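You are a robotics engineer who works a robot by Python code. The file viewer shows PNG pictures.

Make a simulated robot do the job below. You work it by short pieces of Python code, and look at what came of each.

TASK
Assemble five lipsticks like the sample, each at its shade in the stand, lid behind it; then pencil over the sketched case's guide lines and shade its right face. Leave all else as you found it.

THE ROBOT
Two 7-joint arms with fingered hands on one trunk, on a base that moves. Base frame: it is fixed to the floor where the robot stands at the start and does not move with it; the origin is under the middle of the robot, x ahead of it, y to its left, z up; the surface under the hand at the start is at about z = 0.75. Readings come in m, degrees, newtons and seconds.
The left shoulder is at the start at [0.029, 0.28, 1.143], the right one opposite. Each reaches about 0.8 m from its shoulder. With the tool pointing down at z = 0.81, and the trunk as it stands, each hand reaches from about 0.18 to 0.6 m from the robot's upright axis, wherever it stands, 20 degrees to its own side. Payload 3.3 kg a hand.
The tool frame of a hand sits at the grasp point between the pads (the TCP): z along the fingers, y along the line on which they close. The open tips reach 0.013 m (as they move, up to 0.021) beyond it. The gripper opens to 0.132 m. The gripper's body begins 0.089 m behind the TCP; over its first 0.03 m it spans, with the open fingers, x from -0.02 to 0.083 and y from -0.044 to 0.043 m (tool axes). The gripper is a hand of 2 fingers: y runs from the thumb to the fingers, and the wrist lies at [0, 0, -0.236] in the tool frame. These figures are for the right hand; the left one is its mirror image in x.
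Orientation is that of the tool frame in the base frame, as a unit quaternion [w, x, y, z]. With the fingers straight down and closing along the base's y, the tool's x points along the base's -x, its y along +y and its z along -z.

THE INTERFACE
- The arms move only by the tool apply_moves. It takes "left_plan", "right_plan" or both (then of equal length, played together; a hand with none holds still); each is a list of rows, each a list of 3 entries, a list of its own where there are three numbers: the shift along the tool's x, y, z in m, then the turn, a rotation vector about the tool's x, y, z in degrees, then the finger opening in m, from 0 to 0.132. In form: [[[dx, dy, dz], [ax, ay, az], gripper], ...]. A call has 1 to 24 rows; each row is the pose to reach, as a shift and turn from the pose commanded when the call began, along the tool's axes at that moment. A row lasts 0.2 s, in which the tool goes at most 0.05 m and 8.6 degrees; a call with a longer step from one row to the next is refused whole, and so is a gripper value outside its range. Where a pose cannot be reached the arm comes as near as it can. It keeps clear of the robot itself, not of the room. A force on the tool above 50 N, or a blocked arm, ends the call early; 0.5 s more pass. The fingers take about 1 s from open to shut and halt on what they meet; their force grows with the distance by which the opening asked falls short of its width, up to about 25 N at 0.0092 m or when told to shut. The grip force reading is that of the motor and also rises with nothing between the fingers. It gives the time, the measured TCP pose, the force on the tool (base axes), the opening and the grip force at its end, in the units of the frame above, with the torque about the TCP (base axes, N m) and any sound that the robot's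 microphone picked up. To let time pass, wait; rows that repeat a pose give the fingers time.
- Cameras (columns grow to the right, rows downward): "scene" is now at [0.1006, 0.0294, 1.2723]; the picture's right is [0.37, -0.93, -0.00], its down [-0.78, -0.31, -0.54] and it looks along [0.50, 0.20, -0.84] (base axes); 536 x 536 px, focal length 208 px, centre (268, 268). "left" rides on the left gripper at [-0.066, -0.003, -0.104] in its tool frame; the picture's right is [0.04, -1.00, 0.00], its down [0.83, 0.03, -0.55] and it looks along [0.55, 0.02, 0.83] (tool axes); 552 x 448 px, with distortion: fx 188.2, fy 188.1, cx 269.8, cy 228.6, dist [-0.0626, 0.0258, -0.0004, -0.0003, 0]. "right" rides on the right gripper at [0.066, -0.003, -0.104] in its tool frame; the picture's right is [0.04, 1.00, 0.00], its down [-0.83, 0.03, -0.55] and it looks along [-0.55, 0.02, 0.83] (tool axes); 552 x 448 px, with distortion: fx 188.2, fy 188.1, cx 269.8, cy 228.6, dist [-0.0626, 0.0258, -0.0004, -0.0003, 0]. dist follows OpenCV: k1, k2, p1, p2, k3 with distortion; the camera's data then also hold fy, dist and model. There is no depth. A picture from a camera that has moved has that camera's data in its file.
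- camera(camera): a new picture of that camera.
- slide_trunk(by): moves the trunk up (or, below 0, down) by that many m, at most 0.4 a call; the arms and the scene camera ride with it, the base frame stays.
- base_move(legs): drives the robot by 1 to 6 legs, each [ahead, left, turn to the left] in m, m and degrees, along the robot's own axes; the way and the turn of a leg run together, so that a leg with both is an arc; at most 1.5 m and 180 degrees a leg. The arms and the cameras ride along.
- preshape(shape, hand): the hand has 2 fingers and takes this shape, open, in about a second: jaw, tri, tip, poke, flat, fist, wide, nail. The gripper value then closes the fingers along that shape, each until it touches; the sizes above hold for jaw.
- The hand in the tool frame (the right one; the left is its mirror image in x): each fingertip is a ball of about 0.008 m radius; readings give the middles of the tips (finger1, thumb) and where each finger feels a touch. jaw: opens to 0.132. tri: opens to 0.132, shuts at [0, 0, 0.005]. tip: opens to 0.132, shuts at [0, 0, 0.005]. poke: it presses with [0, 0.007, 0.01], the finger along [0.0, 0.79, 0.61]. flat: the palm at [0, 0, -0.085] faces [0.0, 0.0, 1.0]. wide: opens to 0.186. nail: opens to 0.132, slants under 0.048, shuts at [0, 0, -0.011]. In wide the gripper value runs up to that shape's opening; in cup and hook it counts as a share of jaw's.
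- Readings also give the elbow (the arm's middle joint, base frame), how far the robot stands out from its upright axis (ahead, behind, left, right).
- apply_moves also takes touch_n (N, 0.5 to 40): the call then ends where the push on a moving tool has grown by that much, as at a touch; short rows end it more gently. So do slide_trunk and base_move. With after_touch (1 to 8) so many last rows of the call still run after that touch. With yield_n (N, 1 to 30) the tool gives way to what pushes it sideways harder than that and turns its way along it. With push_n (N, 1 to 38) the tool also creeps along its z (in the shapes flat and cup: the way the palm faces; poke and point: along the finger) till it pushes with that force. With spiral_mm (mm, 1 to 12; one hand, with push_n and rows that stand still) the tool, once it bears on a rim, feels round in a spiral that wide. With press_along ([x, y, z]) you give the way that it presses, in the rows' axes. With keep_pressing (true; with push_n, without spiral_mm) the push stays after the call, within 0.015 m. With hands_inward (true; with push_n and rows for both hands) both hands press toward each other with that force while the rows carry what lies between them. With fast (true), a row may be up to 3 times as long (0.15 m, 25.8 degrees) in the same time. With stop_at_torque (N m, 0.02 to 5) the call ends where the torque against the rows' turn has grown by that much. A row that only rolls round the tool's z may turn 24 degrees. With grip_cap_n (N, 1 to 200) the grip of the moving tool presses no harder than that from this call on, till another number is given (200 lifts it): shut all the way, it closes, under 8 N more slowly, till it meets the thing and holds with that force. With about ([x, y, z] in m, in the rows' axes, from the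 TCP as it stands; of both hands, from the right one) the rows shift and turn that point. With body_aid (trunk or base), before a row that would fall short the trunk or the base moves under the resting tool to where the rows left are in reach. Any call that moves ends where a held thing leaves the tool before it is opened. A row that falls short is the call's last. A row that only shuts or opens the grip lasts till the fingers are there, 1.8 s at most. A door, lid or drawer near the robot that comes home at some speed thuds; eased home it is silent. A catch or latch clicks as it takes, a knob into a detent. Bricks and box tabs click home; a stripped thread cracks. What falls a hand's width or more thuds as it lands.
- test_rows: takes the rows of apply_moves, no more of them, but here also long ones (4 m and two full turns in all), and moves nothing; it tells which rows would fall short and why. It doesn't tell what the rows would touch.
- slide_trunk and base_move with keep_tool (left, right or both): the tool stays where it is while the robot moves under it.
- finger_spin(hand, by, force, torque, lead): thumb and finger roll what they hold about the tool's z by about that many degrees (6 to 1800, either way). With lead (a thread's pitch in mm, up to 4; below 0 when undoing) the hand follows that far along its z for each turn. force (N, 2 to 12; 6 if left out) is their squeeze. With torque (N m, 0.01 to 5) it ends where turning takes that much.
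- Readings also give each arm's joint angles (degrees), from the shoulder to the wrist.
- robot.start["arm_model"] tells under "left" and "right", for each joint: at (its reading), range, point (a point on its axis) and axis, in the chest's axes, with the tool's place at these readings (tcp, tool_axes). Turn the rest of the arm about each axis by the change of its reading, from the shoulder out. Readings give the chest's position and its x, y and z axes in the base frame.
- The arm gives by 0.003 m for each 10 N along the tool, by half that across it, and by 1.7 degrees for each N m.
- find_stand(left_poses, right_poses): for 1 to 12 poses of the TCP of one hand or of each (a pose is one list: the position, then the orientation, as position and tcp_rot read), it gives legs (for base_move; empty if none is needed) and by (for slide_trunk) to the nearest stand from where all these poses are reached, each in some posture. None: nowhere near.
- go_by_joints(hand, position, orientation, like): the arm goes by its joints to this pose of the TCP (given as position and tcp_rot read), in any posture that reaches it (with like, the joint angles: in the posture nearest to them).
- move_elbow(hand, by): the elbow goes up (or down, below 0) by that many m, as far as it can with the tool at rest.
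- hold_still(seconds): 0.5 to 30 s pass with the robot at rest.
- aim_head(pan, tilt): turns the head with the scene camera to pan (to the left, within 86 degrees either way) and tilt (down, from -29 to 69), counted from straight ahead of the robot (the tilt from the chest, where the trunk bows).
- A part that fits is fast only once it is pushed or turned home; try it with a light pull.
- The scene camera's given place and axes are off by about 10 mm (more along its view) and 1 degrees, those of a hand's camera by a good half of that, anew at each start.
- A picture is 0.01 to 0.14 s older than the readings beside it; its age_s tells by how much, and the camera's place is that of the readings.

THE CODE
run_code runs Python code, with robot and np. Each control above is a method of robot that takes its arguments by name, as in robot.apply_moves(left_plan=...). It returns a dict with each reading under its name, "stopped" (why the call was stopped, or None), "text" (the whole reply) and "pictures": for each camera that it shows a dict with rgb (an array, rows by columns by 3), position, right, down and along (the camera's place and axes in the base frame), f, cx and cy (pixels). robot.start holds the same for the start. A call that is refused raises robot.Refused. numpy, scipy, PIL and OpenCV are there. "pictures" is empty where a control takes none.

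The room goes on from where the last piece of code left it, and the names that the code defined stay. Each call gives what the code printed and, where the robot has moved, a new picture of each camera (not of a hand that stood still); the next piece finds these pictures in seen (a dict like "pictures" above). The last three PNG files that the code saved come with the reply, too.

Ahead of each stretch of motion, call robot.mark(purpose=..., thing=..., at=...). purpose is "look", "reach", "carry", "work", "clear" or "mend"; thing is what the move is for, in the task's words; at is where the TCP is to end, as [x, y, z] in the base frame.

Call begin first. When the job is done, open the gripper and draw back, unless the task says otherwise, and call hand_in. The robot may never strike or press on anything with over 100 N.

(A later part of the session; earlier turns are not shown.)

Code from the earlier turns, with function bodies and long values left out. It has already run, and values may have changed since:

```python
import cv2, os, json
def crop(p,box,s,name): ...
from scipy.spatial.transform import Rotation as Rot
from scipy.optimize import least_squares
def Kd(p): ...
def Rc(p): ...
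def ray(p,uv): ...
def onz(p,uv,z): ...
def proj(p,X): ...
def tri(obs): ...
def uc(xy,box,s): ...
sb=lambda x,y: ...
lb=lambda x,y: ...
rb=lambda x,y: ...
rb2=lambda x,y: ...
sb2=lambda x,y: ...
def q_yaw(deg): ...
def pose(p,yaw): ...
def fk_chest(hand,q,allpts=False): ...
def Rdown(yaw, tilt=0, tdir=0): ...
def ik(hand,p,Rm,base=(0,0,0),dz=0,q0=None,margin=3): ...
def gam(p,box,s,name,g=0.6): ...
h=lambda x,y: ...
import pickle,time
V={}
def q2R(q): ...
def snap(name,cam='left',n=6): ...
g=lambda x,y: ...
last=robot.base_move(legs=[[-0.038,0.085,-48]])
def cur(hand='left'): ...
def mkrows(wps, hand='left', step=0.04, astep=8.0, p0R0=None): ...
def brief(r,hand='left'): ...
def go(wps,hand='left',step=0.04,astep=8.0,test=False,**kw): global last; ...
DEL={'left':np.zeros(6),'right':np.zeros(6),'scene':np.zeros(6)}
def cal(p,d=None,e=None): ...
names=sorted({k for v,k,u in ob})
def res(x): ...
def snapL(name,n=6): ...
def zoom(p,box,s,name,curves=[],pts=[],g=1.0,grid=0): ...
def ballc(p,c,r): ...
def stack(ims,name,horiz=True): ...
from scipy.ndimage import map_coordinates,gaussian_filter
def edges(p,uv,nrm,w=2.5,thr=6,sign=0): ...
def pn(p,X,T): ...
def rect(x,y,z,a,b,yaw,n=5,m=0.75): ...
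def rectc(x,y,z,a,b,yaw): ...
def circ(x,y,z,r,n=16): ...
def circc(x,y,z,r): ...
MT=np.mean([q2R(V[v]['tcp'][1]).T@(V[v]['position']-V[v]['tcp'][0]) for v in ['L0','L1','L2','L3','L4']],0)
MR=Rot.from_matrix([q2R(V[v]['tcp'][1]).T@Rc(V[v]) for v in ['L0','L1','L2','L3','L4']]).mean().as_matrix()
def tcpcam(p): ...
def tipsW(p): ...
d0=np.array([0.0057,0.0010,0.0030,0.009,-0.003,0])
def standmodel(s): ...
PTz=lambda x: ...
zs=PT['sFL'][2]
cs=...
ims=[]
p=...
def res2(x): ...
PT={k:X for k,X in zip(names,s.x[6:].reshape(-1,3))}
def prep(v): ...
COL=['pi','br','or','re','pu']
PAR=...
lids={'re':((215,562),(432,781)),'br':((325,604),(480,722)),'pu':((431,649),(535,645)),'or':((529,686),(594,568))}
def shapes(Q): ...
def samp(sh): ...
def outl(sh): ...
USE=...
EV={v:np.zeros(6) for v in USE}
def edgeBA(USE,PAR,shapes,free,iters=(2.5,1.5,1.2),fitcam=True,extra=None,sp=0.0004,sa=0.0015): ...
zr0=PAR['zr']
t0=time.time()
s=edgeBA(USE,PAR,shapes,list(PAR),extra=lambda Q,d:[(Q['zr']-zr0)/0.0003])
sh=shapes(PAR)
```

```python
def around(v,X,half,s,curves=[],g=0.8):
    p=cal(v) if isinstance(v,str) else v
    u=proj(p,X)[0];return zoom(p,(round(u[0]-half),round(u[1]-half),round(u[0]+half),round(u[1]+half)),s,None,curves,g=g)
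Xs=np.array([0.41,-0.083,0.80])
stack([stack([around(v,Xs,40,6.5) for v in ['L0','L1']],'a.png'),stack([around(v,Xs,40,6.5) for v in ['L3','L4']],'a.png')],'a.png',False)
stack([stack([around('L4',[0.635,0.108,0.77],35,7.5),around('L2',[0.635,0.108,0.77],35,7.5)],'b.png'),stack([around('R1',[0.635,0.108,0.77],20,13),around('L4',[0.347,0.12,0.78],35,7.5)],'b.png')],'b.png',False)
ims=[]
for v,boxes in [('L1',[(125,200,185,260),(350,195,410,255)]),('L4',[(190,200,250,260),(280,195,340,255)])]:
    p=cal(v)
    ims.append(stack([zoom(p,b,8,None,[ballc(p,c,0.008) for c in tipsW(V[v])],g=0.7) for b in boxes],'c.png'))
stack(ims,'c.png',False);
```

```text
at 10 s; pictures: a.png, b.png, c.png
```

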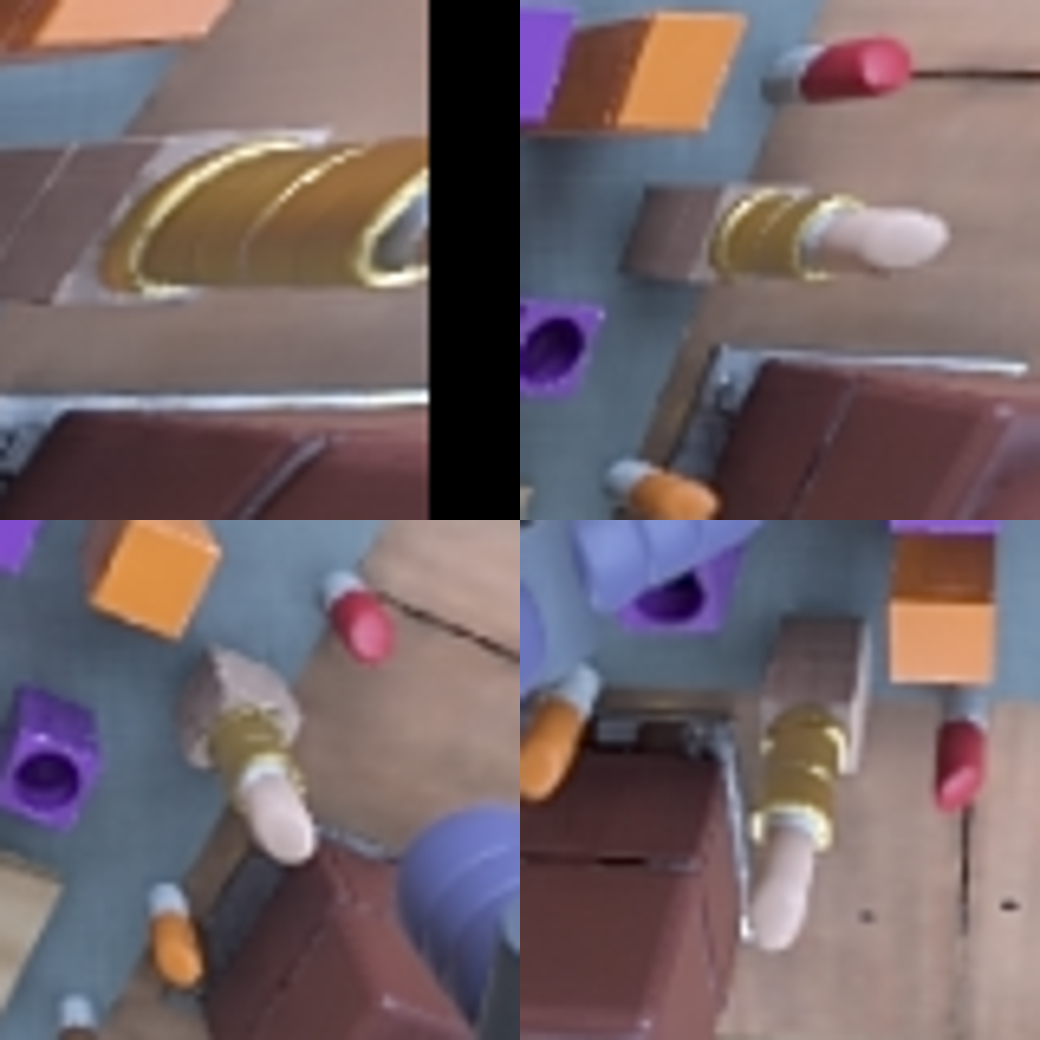

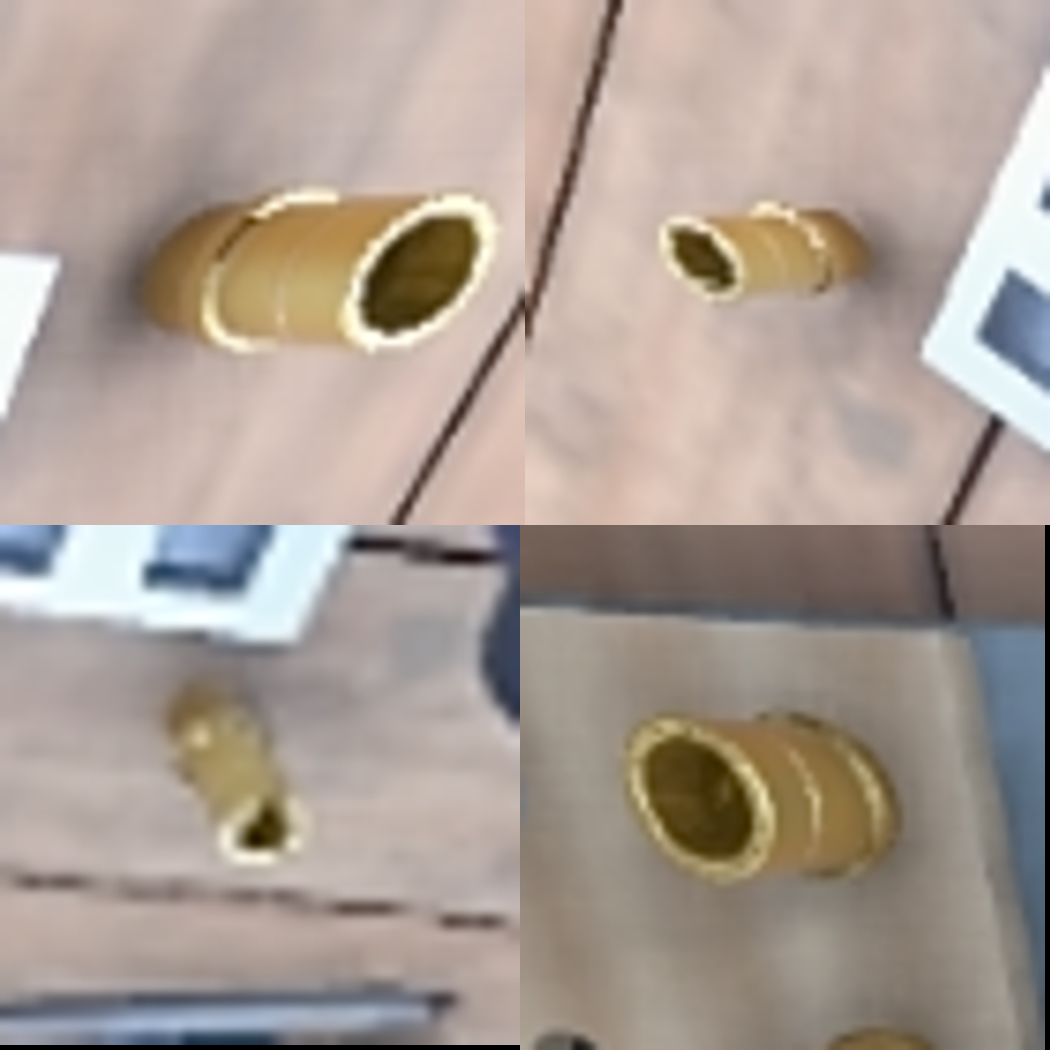

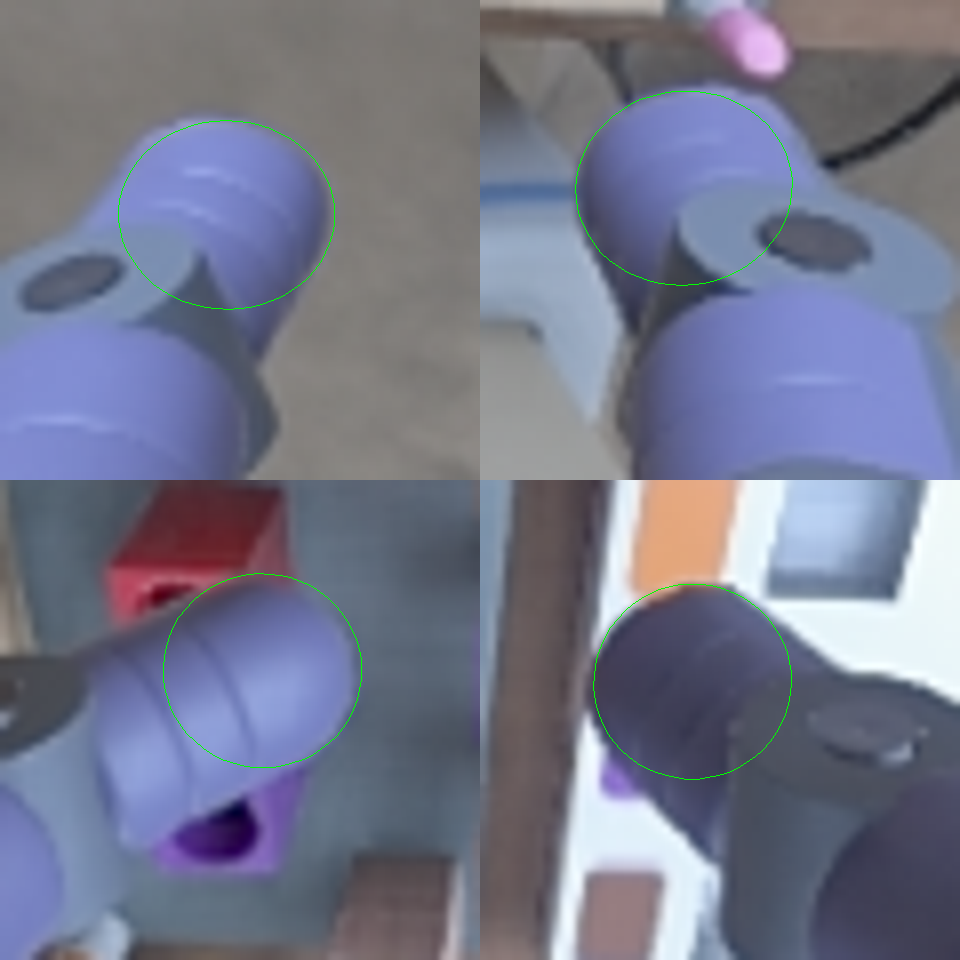

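```python
def fitshape(vs,mk,Q,free,iters=(2.5,1.5,1.2),sign=0,thr=6,verbose=True,mask=None):
    # mk(Q)->list of shapes ; vs: view names or dicts
    Q=dict(Q);ps=[cal(v) if isinstance(v,str) else v for v in vs]
    def S_(Q):
        XT=[samp(x) if isinstance(x[0],str) else x for x in mk(Q)];return np.vstack([a for a,b in XT]),np.vstack([b for a,b in XT])
    for w in iters:
        X,T=S_(Q);D=[]
        for p in ps:
            u,n=pn(p,X,T);e,ok=edges(p,u,n,w,thr,sign)
            if mask is not None: ok&=mask(p,X)
            D.append((e,n,ok))
        def f(x):
            q=dict(Q);q.update(zip(free,x));X=S_(q)[0]
            return np.concatenate([((proj(p,X)-e)*n).sum(1)[ok] for p,(e,n,ok) in zip(ps,D)])
        s=least_squares(f,[Q[k] for k in free],x_scale=[1 if k.startswith('a') else 0.001 for k in free],loss='cauchy',f_scale=0.3)
        Q.update(zip(free,s.x))
    if verbose: print({k:round(float(Q[k]),4) for k in free},'n',len(s.fun),'med',np.median(np.abs(s.fun)).round(2))
    return Q
SL={}
l3=lambda x,y:uc((x,y),(160,0),4);l4=lambda x,y:uc((x,y),(60,70),3.2);l2=lambda x,y:uc((x,y),(90,10),4.5)
for i,(a,b,c) in enumerate([((170,765),(53,812),(232,127)),((295,770),(151,844),(276,269)),((415,775),(244,875),(310,384)),((533,781),(332,902),(337,479))]):
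    X,e=tri([(cal('L0'),lb(*a)),(cal('L3'),l3(*b)),(cal('L4'),l4(*c))]);print(X,e)
    SL[i+1]=fitshape(['L0','L3','L4','L2','L1'],lambda Q:[('c',(Q['x'],Q['y'],Q['z'],Q['r']))],dict(x=X[0],y=X[1],z=X[2],r=0.0062),['x','y','z','r'],(1.5,1.2),sign=1)
def ua(v,X,half,s,xy):
    p=cal(v) if isinstance(v,str) else v
    u=proj(p,X)[0];return uc(xy,(round(u[0]-half),round(u[1]-half)),s)
X5=[0.635,0.108,0.77]
X,e=tri([(cal('L4'),ua('L4',X5,35,7.5,(420,273))),(cal('L2'),ua('L2',X5,35,7.5,(701-525,258)))]);print(X,e)
SL[5]=fitshape(['L4','L2'],lambda Q:[('c',(Q['x'],Q['y'],Q['z'],Q['r']))],dict(x=X[0],y=X[1],z=X[2],r=0.0062),['x','y','z','r'],(1.5,1.2),sign=1)
q=SL[5];cv5=[circc(q['x'],q['y'],q['z'],0.008),circc(q['x'],q['y'],0.7495,0.0078),circc(q['x'],q['y'],0.7655,0.009)]
q=SL[1];cv1=[circc(q['x'],q['y'],q['z'],0.008),circc(q['x'],q['y'],0.7683,0.009),circc(q['x'],q['y'],0.7713,0.009)]
stack([stack([around('L4',X5,25,10.5,cv5),around('L2',X5,25,10.5,cv5)],'b.png'),stack([around('L0',[0.347,0.12,0.78],25,10.5,cv1),around('L4',[0.347,0.12,0.78],25,10.5,cv1)],'b.png')],'b.png',False)
print('sample tip',tri([(cal('L1'),ua('L1',Xs,40,6.5,(945-520,232))),(cal('L3'),ua('L3',Xs,40,6.5,(297,860-520))),(cal('L4'),ua('L4',Xs,40,6.5,(772-520,946-520)))]))
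print('sample sleeve top',tri([(cal('L1'),ua('L1',Xs,40,6.5,(832-520,237))),(cal('L3'),ua('L3',Xs,40,6.5,(269,785-520))),(cal('L4'),ua('L4',Xs,40,6.5,(792-520,830-520)))]))
```

```text
[0.3478 0.1195 0.7997] [0.3, 0.1, 0.4]
{'x': 0.3465, 'y': 0.1194, 'z': 0.7968, 'r': 0.0083} n 48 med 0.26
[0.3442 0.0817 0.7982] [0.2, 0.2, 0.2]
{'x': 0.3436, 'y': 0.0818, 'z': 0.7974, 'r': 0.0085} n 51 med 0.23
[0.3408 0.0438 0.7973] [0.4, 0.4, 0.2]
{'x': 0.3407, 'y': 0.0436, 'z': 0.7975, 'r': 0.0084} n 48 med 0.2
[0.3381 0.0063 0.7977] [0.1, 0.0, 0.2]
{'x': 0.3376, 'y': 0.0057, 'z': 0.7974, 'r': 0.0085} n 46 med 0.2
[0.6394 0.107  0.7894] [0.0, 0.0]
{'x': 0.6394, 'y': 0.1075, 'z': 0.7887, 'r': 0.0089} n 14 med 0.15
sample tip (array([ 0.4161, -0.0788,  0.8474]), [1.5, 1.3, 1.0])
sample sleeve top (array([ 0.4159, -0.0789,  0.8173]), [0.2, 0.3, 0.3])
at 10 s; pictures: b.png
```

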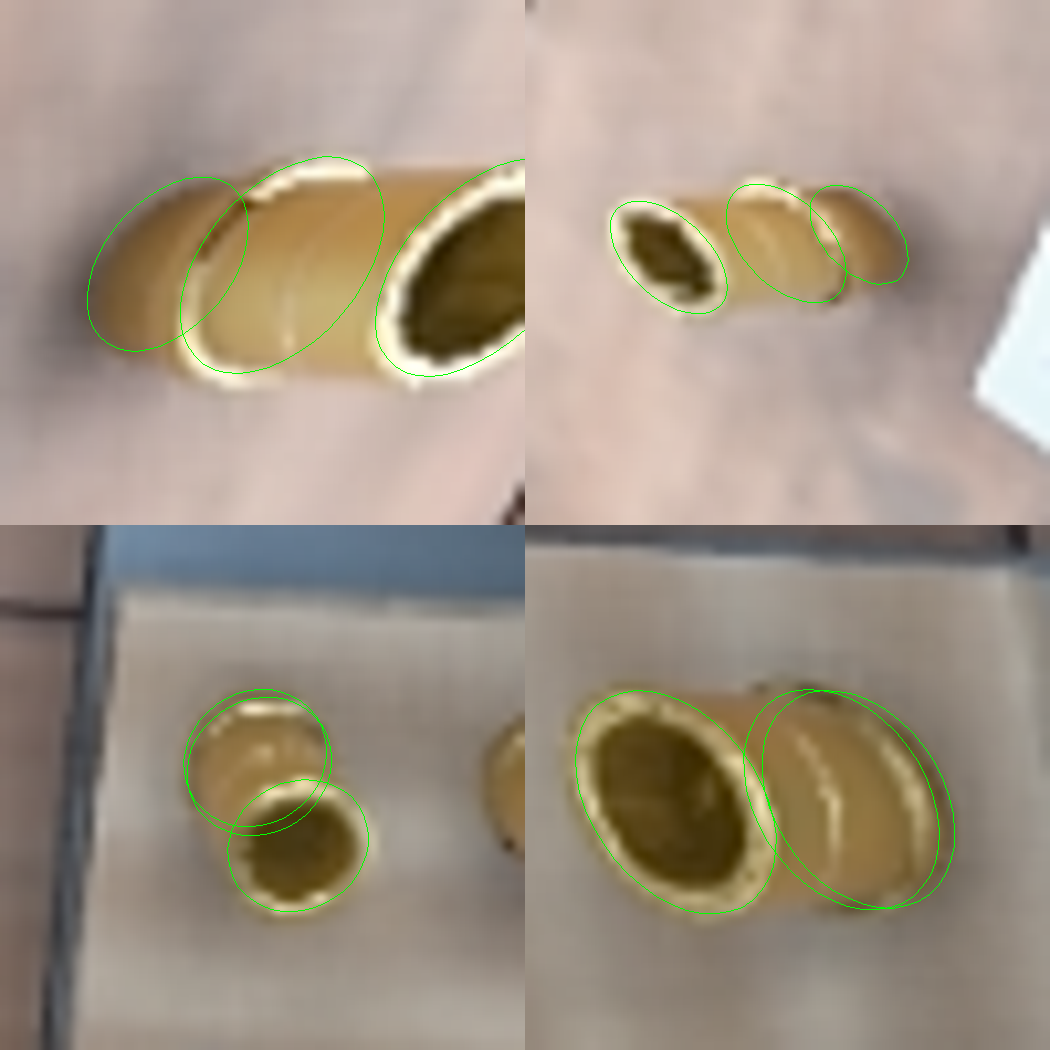

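```python
def toTool(v,uv,xt=0.0):
    p=cal(v);t,Rt=tcpcam(V[v]);o=Rt.T@(p['position']-t);d=ray(p,uv)@Rt
    return o+d*((xt-o[0])/d[:,0])[:,None]
print('distal joint',toTool('L4',[l4(405,508),l4(857,502)],-0.0095))
print('its outer rim',toTool('L4',[l4(361,515),l4(908,505)],-0.0095))
print('mid joint',toTool('L4',[l4(250,647),l4(1040,617)],-0.012))
print('its outer rim',toTool('L4',[l4(180,665),l4(1130,640)],-0.012))
B0={'pu':(0.2968,0.1237),'pi':(0.272,-0.075),'br':(0.315,-0.083),'or':(0.355,-0.09),'re':(0.458,-0.095)}
for nm,cs in [('a.png',['pi','br','or']),('b.png',['re','pu'])]:
    rows_=[]
    for c in cs:
        X=[*B0[c],0.775]
        rows_.append(stack([around(v,X,h,300/(2*h)) for v,h in [('L0',25),('L1',20),('L3',20),('L4',25)]],nm))
    stack(rows_,nm,False)
```

```text
distal joint [[-0.0095  0.0412 -0.014 ]
 [-0.0095 -0.0359 -0.0173]]
its outer rim [[-0.0095  0.0484 -0.0157]
 [-0.0095 -0.0439 -0.0188]]
mid joint [[-0.012   0.0474 -0.0489]
 [-0.012  -0.0502 -0.048 ]]
its outer rim [[-0.012   0.0547 -0.0517]
 [-0.012  -0.0587 -0.0524]]
at 10 s; pictures: a.png, b.png
```

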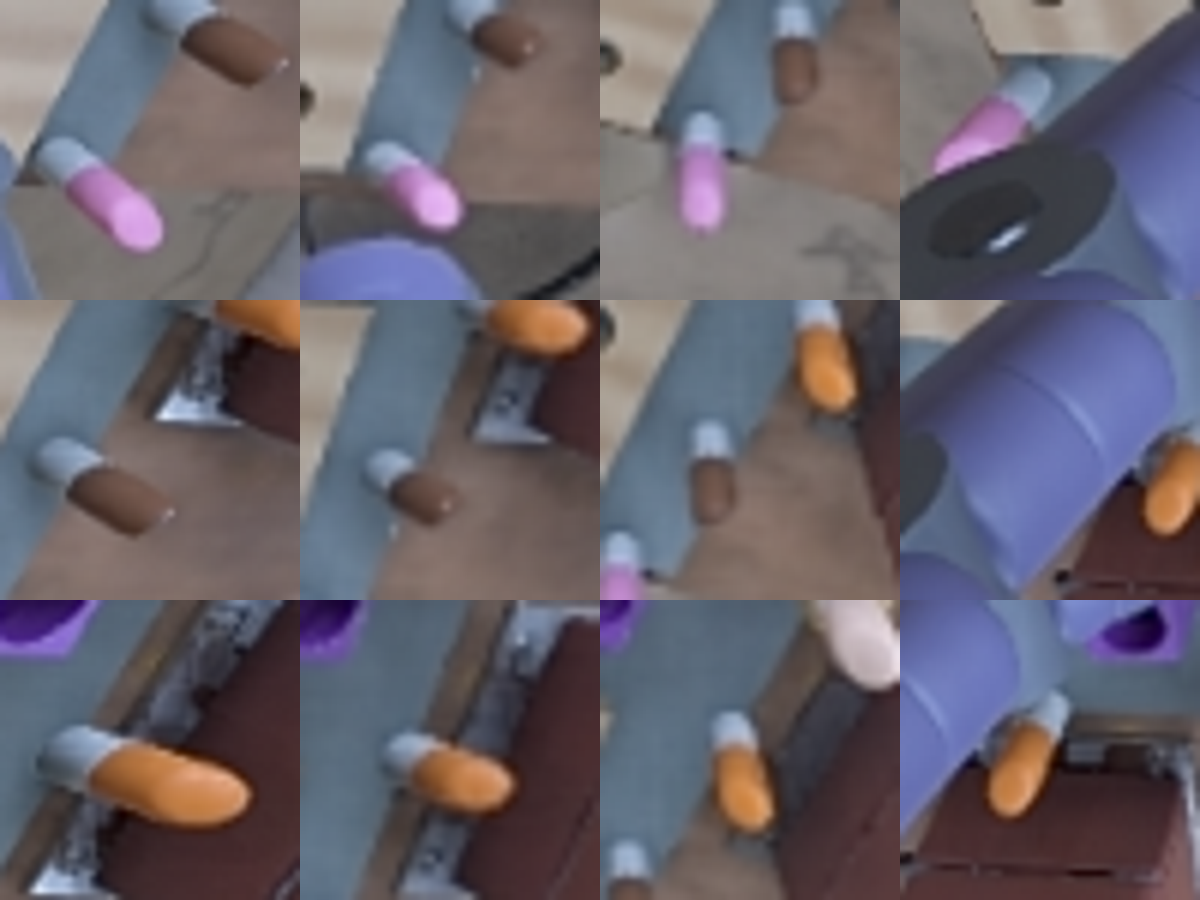

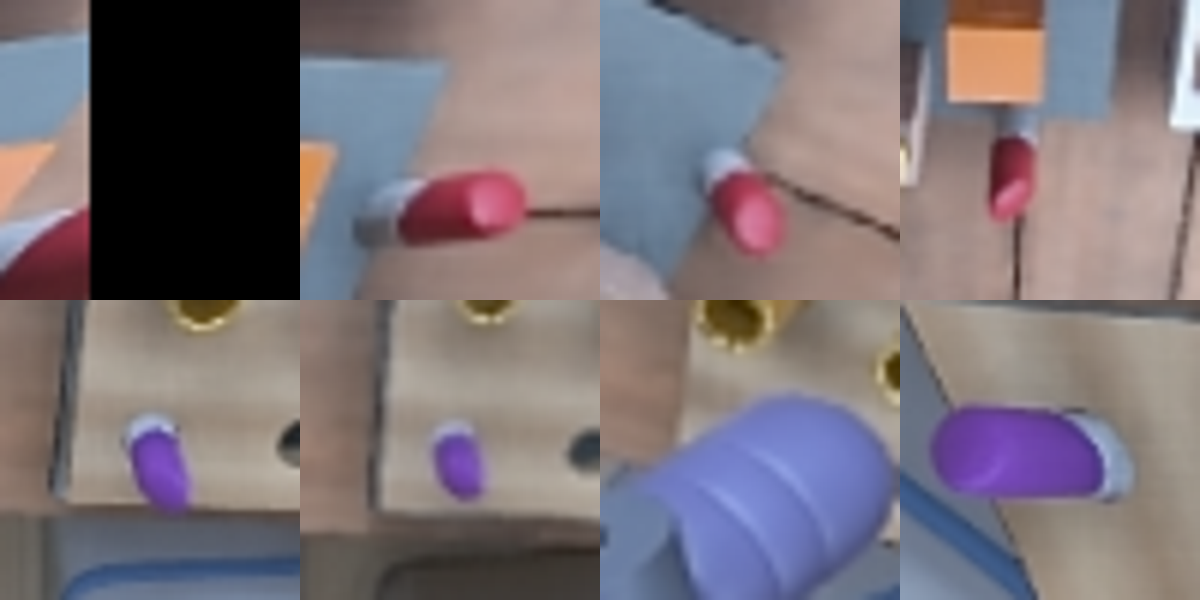

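```python
NV=[5]
def look(n=4):
    name='L%d'%NV[0];NV[0]+=1;snapL(name,n);prep(name);V[name]['name']=name;EST[0]=(last['time'],)+tcpcam(name);return name
EST=[None]
def cur(hand='left'):
    if hand=='left' and EST[0] is not None and EST[0][0]==last['time']: return EST[0][1],EST[0][2]
    return np.array(last[hand+'_position']),q2R(last[hand+'_tcp_rot'])
def tcpv(v):
    t,Rt=tcpcam(v);e=V[v].get('e',np.zeros(6));dR=Rot.from_rotvec(e[3:]).as_matrix();c=np.array(V[v]['position'])
    return c+e[:3]+dR@(t-c),dR@Rt
def locate(v,shs,iters=(2.5,1.5,1.2),sp=0.0005,sa=0.0015):
    XT=[samp(x) for x in shs];X=np.vstack([a for a,b in XT]);T=np.vstack([b for a,b in XT]);ev=np.zeros(6)
    for w in iters:
        p=cal(v,None,ev);u,n=pn(p,X,T);e,ok=edges(p,u,n,w)
        def f(x):
            r_=(((proj(cal(v,None,x),X)-e)*n).sum(1))[ok]/0.3
            return np.r_[np.sign(r_)*np.sqrt(np.log1p(r_*r_))*0.5,x[:3]/sp,x[3:]/sa]
        s=least_squares(f,ev,x_scale=0.001);ev=s.x
    V[v]['e']=ev;EST[0]=(last['time'],)+tcpv(v)
    print(v,'e(mm,mrad)',(ev*1000).round(2),'n',ok.sum(),'/',len(ok),'tcp',tcpv(v)[0],'yaw %.2f'%yawof(tcpv(v)[1]),'zax',tcpv(v)[1][:,2])
def yawof(Rm): return np.degrees(np.arctan2(-Rm[1,0],-Rm[0,0]))
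SH=shapes(PAR);SOCK=standmodel([PAR[k] for k in('sx','sy','sz','syaw','pitch','gap','wf','wb')])
COLI={'br':0,'pu':1,'or':2,'pi':3,'re':4}
EST[0]=(last['time'],)+tcpv('L4')
c='br';tgt=np.array([PAR['bx'+c],PAR['by'+c],0.79])
robot.mark(purpose='reach',thing='brown lipstick base',at=tgt.tolist())
go([(tgt+[0.012,-0.005,0.055],Rdown(86.5),0.032),(tgt+[0,0,0.027],Rdown(85.6),0.029,2)])
v=look();print(tcpcam(v)[0],last['left_fingertips'])
locate(v,[SH[k] for k in ['bqbr','bcbr','bqpi','bcpi','s4','s9','s3','s8','h2']])
zoom(v,(100,60,460,330),3,'a.png',[outl(x) for x in SH.values()]);
```

```text
t 11.2 p [0.3998, 0.0763, 0.8161] yaw 85.4 z [-0.001  0.004 -1.   ] F [-0.7, -1.1, 0.5] w 0.0276 gf 0.2 stop None
    left joints allow a turn about the tool's z of: [200.0, -150.0]
[0.3992 0.076  0.8165] [[0.0004, 0.0205, 0.0049], [0.0002, -0.0224, 0.0051]]
L5 e(mm,mrad) [ 1.16  0.24 -0.1   0.2  -1.23  0.78] n 133 / 168 tcp [0.4005 0.0762 0.8163] yaw 85.40 zax [ 0.0008  0.0035 -1.    ]
at 11 s; pictures: scene, left, a.png
```

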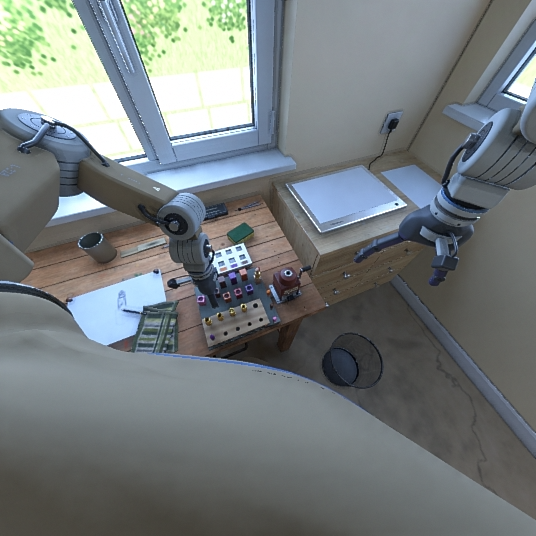

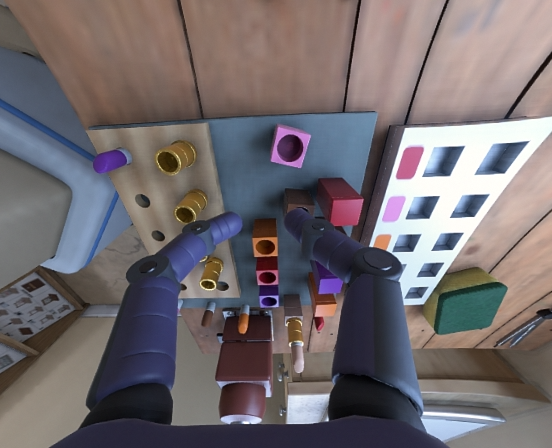

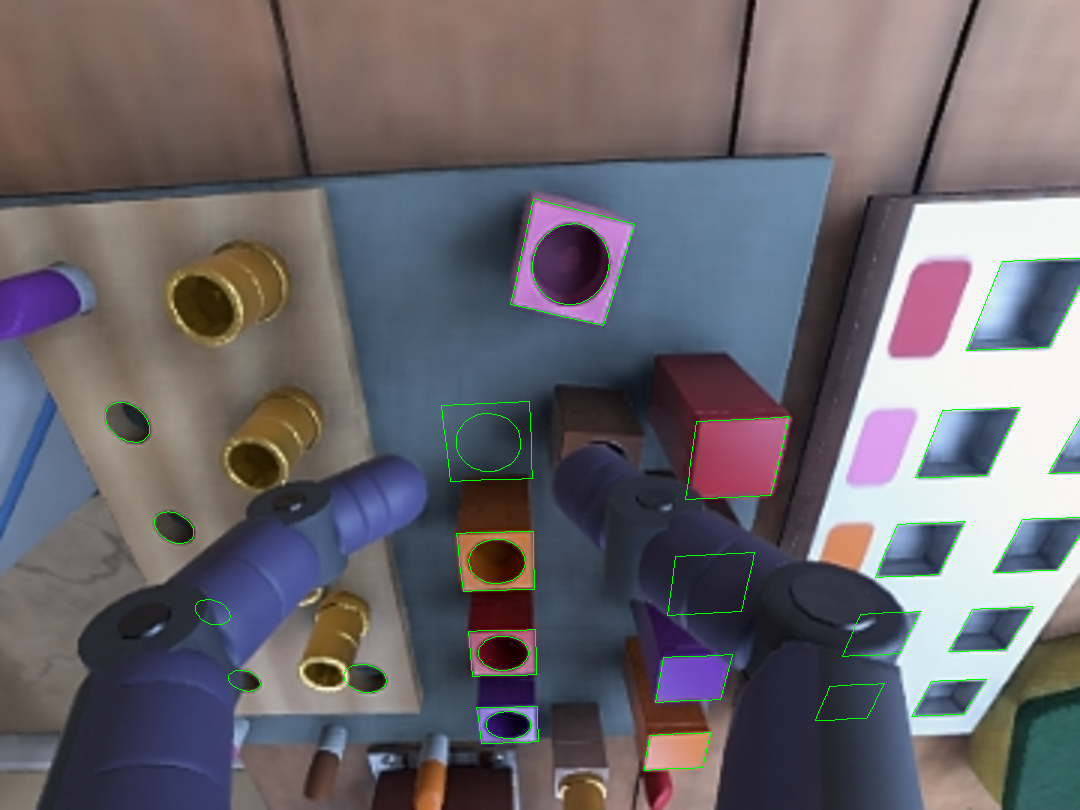

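```python
print(last['text'])
snap('S5','scene');snap('R5','right')
stack([zoom('L5',(265,160,375,270),7,None,g=0.6)],'a.png')
stack([zoom(V['S2'],(185,245,275,335),6,None),zoom(V['S5'],(185,245,275,335),6,None)],'b.png')
stack([zoom(V['R2'],(432,20,552,180),5,None,g=0.7),zoom(V['R5'],(432,20,552,180),5,None,g=0.7)],'c.png');
```

```text
time: 11.2
left_position: [0.3998, 0.0763, 0.8161]
left_tcp_rot: [0.001, -0.678, 0.735, 0.002]
left_contact_force: [-0.7, -1.1, 0.5]
left_ft_torque: [-0.02, 0.02, 0.02]
left_gripper_width: 0.0276
left_gripper_force: 0.2
left_shape: jaw
left_fingertips: [[0.0004, 0.0205, 0.0049], [0.0002, -0.0224, 0.0051]]
left_joint angles: [82.5, 42.2, -120.8, 116.2, -59.2, -20.9, 23.4]
left_elbow: [0.506, 0.2101, 1.2252]
right_position: [0.1682, -0.2823, 1.0466]
right_tcp_rot: [-0.001, 0.406, 0.914, 0.0]
right_contact_force: [0.2, 0.1, 0.4]
right_ft_torque: [0.02, 0.01, 0.01]
right_gripper_width: 0.1321
right_gripper_force: 0.1
right_shape: jaw
right_fingertips: [[0.0001, 0.0741, 0.0049], [-0.0003, -0.074, 0.0056]]
right_joint angles: [109.8, 11.2, -99.6, 92.5, -83.5, 18.5, 80.8]
right_elbow: [-0.0301, -0.3358, 1.3655]
left joints allow a turn about the tool's z of: [200.0, -150.0]
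trunk travel left (down, up): [-0.554, 0.207]
robot x, y, heading: [-0.0008, 0.09, -48.0]
stands out: [0.431, 0.286, 0.53, 0.366]
chest position: [0.0049, 0.0868, 1.2728]
chest axes: [[0.6686, -0.7435, -0.0138], [0.7435, 0.6687, -0.0009], [0.0099, -0.0096, 0.9999]]
head pan, tilt: [22.0, 57.3]
at 11 s; pictures: a.png, b.png, c.png
```

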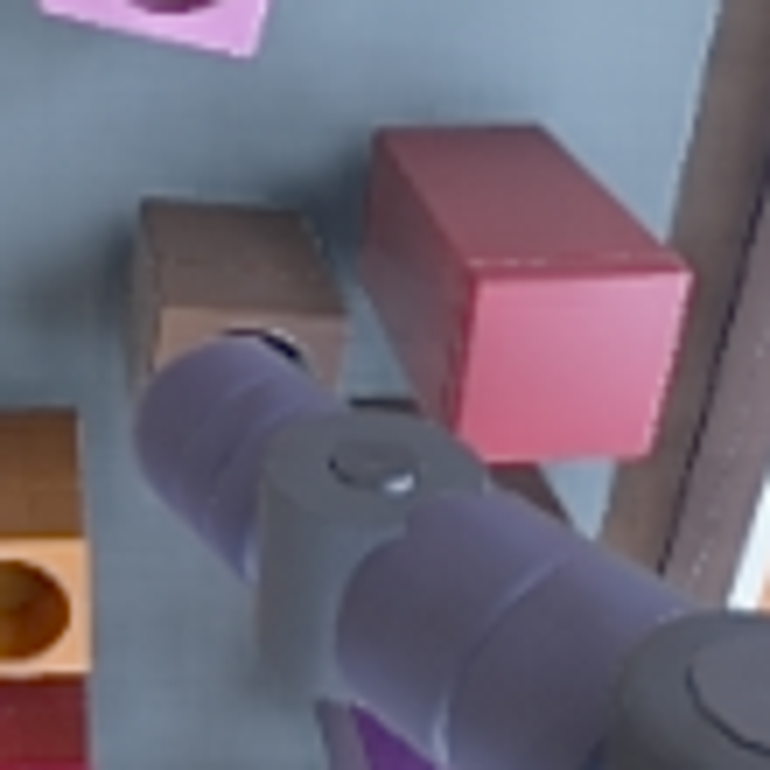

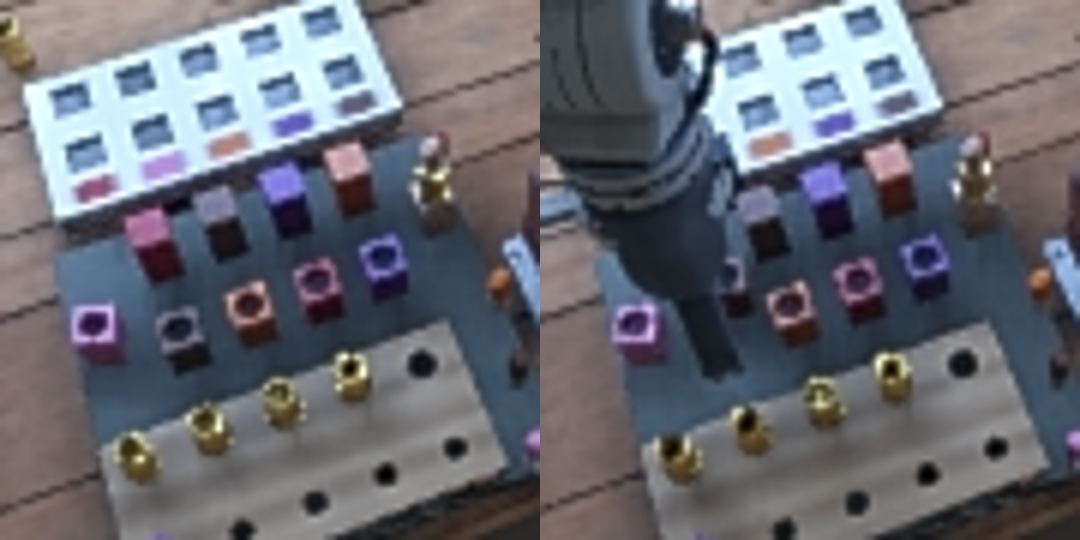

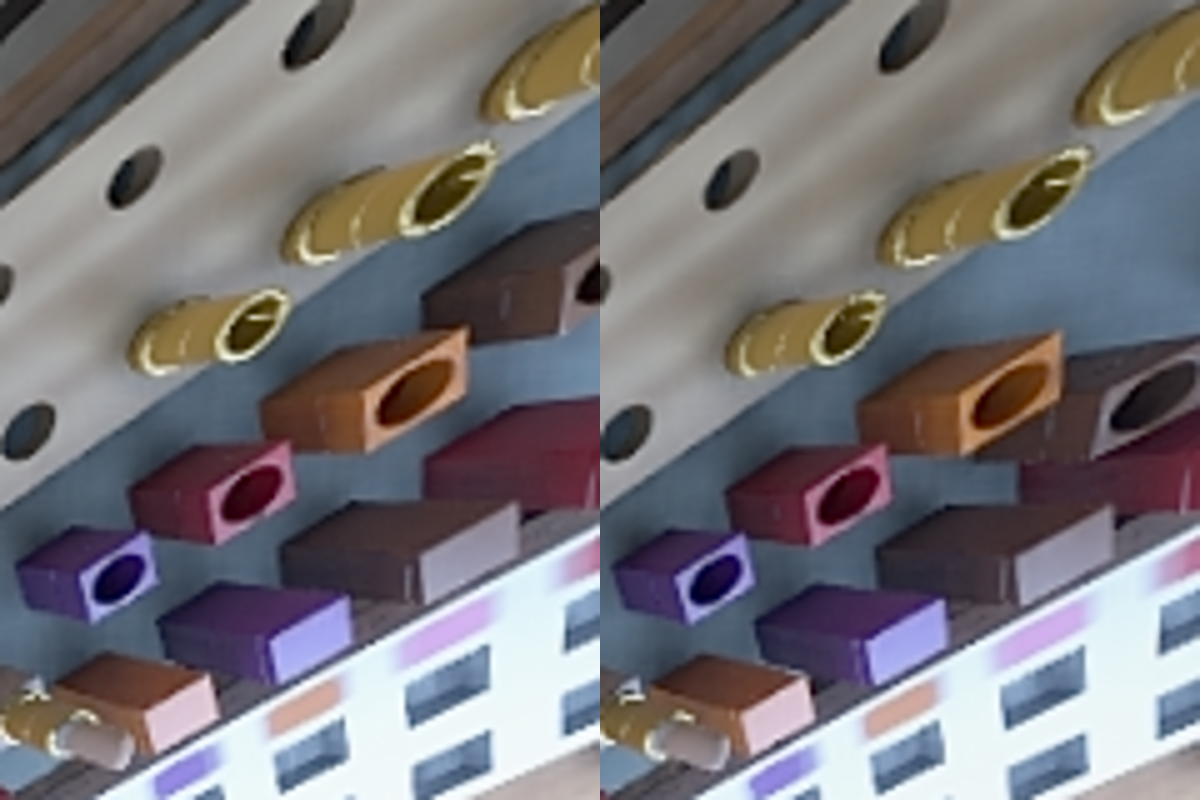

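```python
print('brown base top corners',onz(cal('L5'),[uc(a,(265,160),7) for a in [(161,305),(345,317)]],0.791),'bottom',onz(cal('L5'),[uc(a,(265,160),7) for a in [(143,199),(305,210)]],0.755))
c='pi';tgt=np.array([PAR['bx'+c],PAR['by'+c],0.79])
robot.mark(purpose='reach',thing='pink lipstick base',at=tgt.tolist())
go([(tgt+[-0.008,-0.015,0.03],Rdown(75),0.029),(tgt+[0,0,0.024],Rdown(70.4),0.029)])
v=look()
locate(v,[SH[k] for k in ['bqor','bcor','bqre','lre','s4','s9','s3','s8','h2']])
def fitbase(v,x,y,yaw,z=None,it=(3,1.5,1.2),w=None):
    z=PAR['zb'] if z is None else z
    return fitshape([v],lambda Q:[('r',(Q['x'],Q['y'],Q['z'],PAR['wbase'],PAR['wbase'],Q['a'])),('c',(Q['x'],Q['y'],Q['z'],PAR['rb']))],dict(x=x,y=y,z=z,a=yaw),['x','y','a'],it)
q=fitbase(v,PAR['bxpi'],PAR['bypi'],PAR['bapi'])
zoom(v,(100,60,460,330),3,'a.png',[outl(x) for x in SH.values()]);
```

```text
brown base top corners [[0.419  0.0783 0.791 ]
 [0.4383 0.0746 0.791 ]] bottom [[0.4194 0.0761 0.755 ]
 [0.4402 0.0721 0.755 ]]
t 12.3 p [0.4241, 0.1182, 0.813] yaw 70.2 z [ 0.004 -0.002 -1.   ] F [0.3, -0.5, 0.1] w 0.0282 gf 0.1 stop None
    left joints allow a turn about the tool's z of: [170.0, -170.0]
L6 e(mm,mrad) [ 0.31  0.17  0.23 -0.16  0.02  1.04] n 141 / 172 tcp [0.4236 0.1175 0.8134] yaw 70.30 zax [ 0.0011 -0.0039 -1.    ]
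{'x': 0.4234, 'y': 0.1163, 'a': -19.6516} n 36 med 0.15
at 12 s; pictures: scene, left, a.png
```

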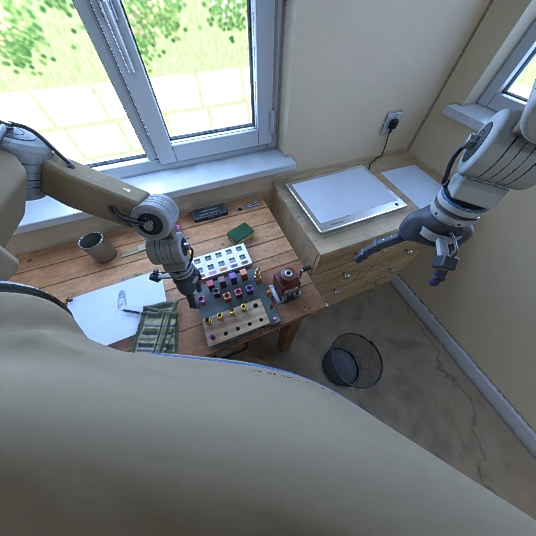

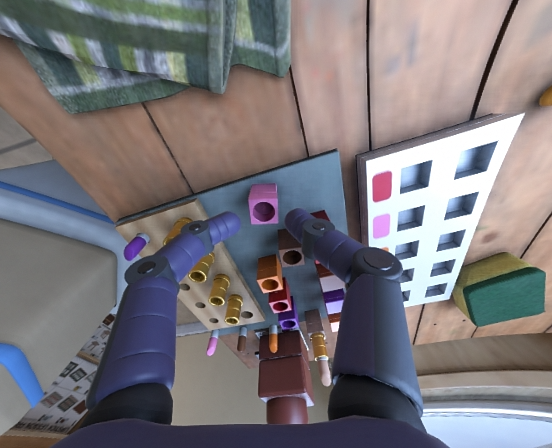

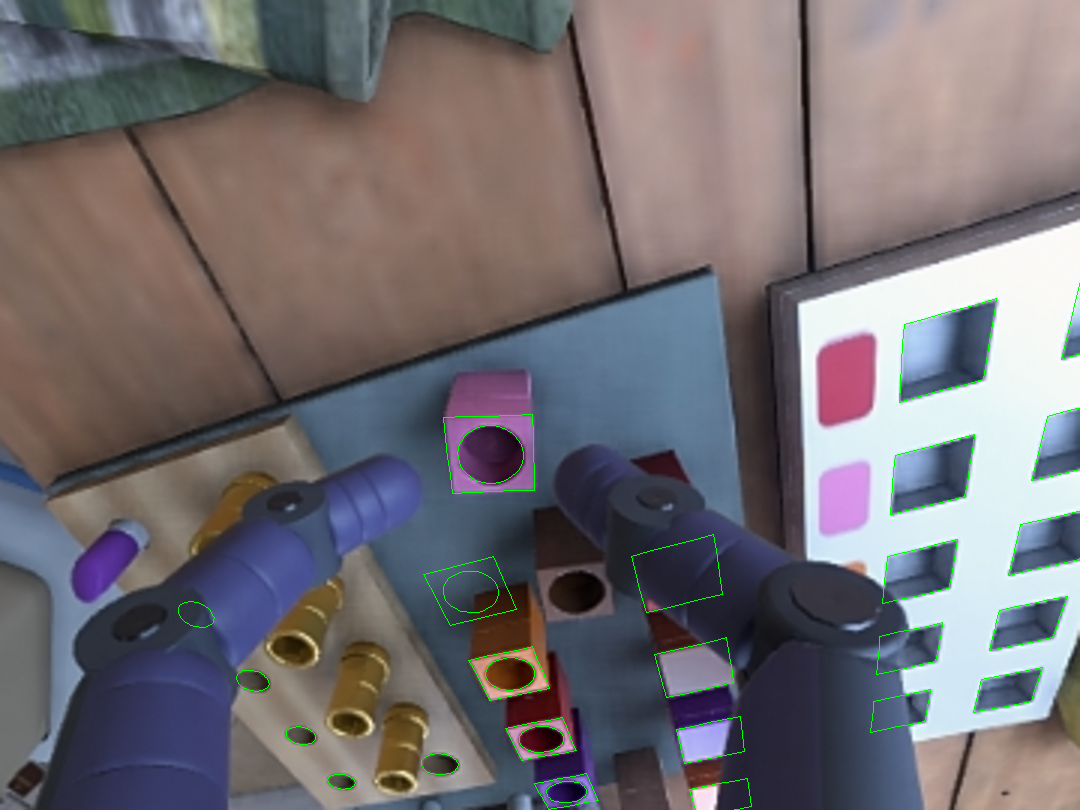

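```python
qb=fitbase(v,0.4268,0.066,-11);PAR['bxbr'],PAR['bybr'],PAR['babr']=qb['x'],qb['y'],qb['a'];SH=shapes(PAR)
robot.mark(purpose='reach',thing='pink lipstick base',at=[q['x'],q['y'],0.789])
go([([q['x'],q['y'],0.789],Rdown(90+q['a']),None,3),(None,None,0.0)],grip_cap_n=12)
v=look();print(last['text'])
locate(v,[SH[k] for k in ['bqor','bcor','bqre','bqbr','s4','s9','s3','s8']])
q2=fitbase(v,q['x'],q['y'],q['a'])
t,Rt=tcpv(v);print('held',Rt.T@(np.array([q2['x'],q2['y'],PAR['zb']])-t))
zoom(v,(180,140,360,300),6,'a.png',[outl(x) for x in SH.values()]);
```

```text
{'x': 0.4285, 'y': 0.0654, 'a': -14.2524} n 33 med 0.17
t 14.4 p [0.4235, 0.1173, 0.7891] yaw 70.4 z [ 0.003 -0.    -1.   ] F [0.0, 0.3, 0.3] w 0.0162 gf 11.9 stop None
    left_touch: [[0.0004, 0.0105, 0.0049], [0.0003, -0.0105, 0.006]]
    left joints allow a turn about the tool's z of: [170.0, -180.0]
time: 14.4
left_position: [0.4235, 0.1173, 0.7891]
left_tcp_rot: [0.001, -0.576, 0.817, -0.001]
left_contact_force: [0.0, 0.3, 0.3]
left_ft_torque: [-0.01, 0.01, 0.0]
left_gripper_width: 0.0162
left_gripper_force: 11.9
left_shape: jaw
left_fingertips: [[-0.0004, 0.0159, 0.0057], [0.0001, -0.0157, 0.0048]]
left_touch: [[0.0004, 0.0105, 0.0049], [0.0003, -0.0105, 0.006]]
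left_joint angles: [79.0, 50.0, -124.1, 113.7, -51.9, -23.2, -3.6]
left_elbow: [0.5133, 0.2535, 1.2188]
right_position: [0.1682, -0.2822, 1.0464]
right_tcp_rot: [-0.001, 0.406, 0.914, 0.0]
right_contact_force: [-0.3, 0.1, -0.2]
right_ft_torque: [-0.01, 0.01, 0.0]
right_gripper_width: 0.1321
right_gripper_force: 0.0
right_shape: jaw
right_fingertips: [[0.0001, 0.0741, 0.0049], [-0.0003, -0.074, 0.0056]]
right_joint angles: [109.7, 11.2, -99.6, 92.4, -83.5, 18.4, 80.7]
right_elbow: [-0.0306, -0.337, 1.3632]
left joints allow a turn about the tool's z of: [170.0, -180.0]
trunk travel left (down, up): [-0.554, 0.207]
robot x, y, heading: [-0.0008, 0.09, -48.0]
stands out: [0.431, 0.286, 0.563, 0.366]
chest position: [0.0065, 0.0883, 1.2736]
chest axes: [[0.6686, -0.7435, -0.0136], [0.7436, 0.6687, -0.0012], [0.01, -0.0093, 0.9999]]
head pan, tilt: [22.0, 57.3]
L7 e(mm,mrad) [ 0.92 -0.67  0.22 -1.08 -0.31  1.22] n 154 / 156 tcp [0.423  0.1157 0.7897] yaw 70.36 zax [-0.0011 -0.0013 -1.    ]
{'x': 0.4229, 'y': 0.1162, 'a': -19.2011} n 36 med 0.27
held [-0.0005  0.0003 -0.0013]
at 14 s; pictures: scene, left, a.png
```

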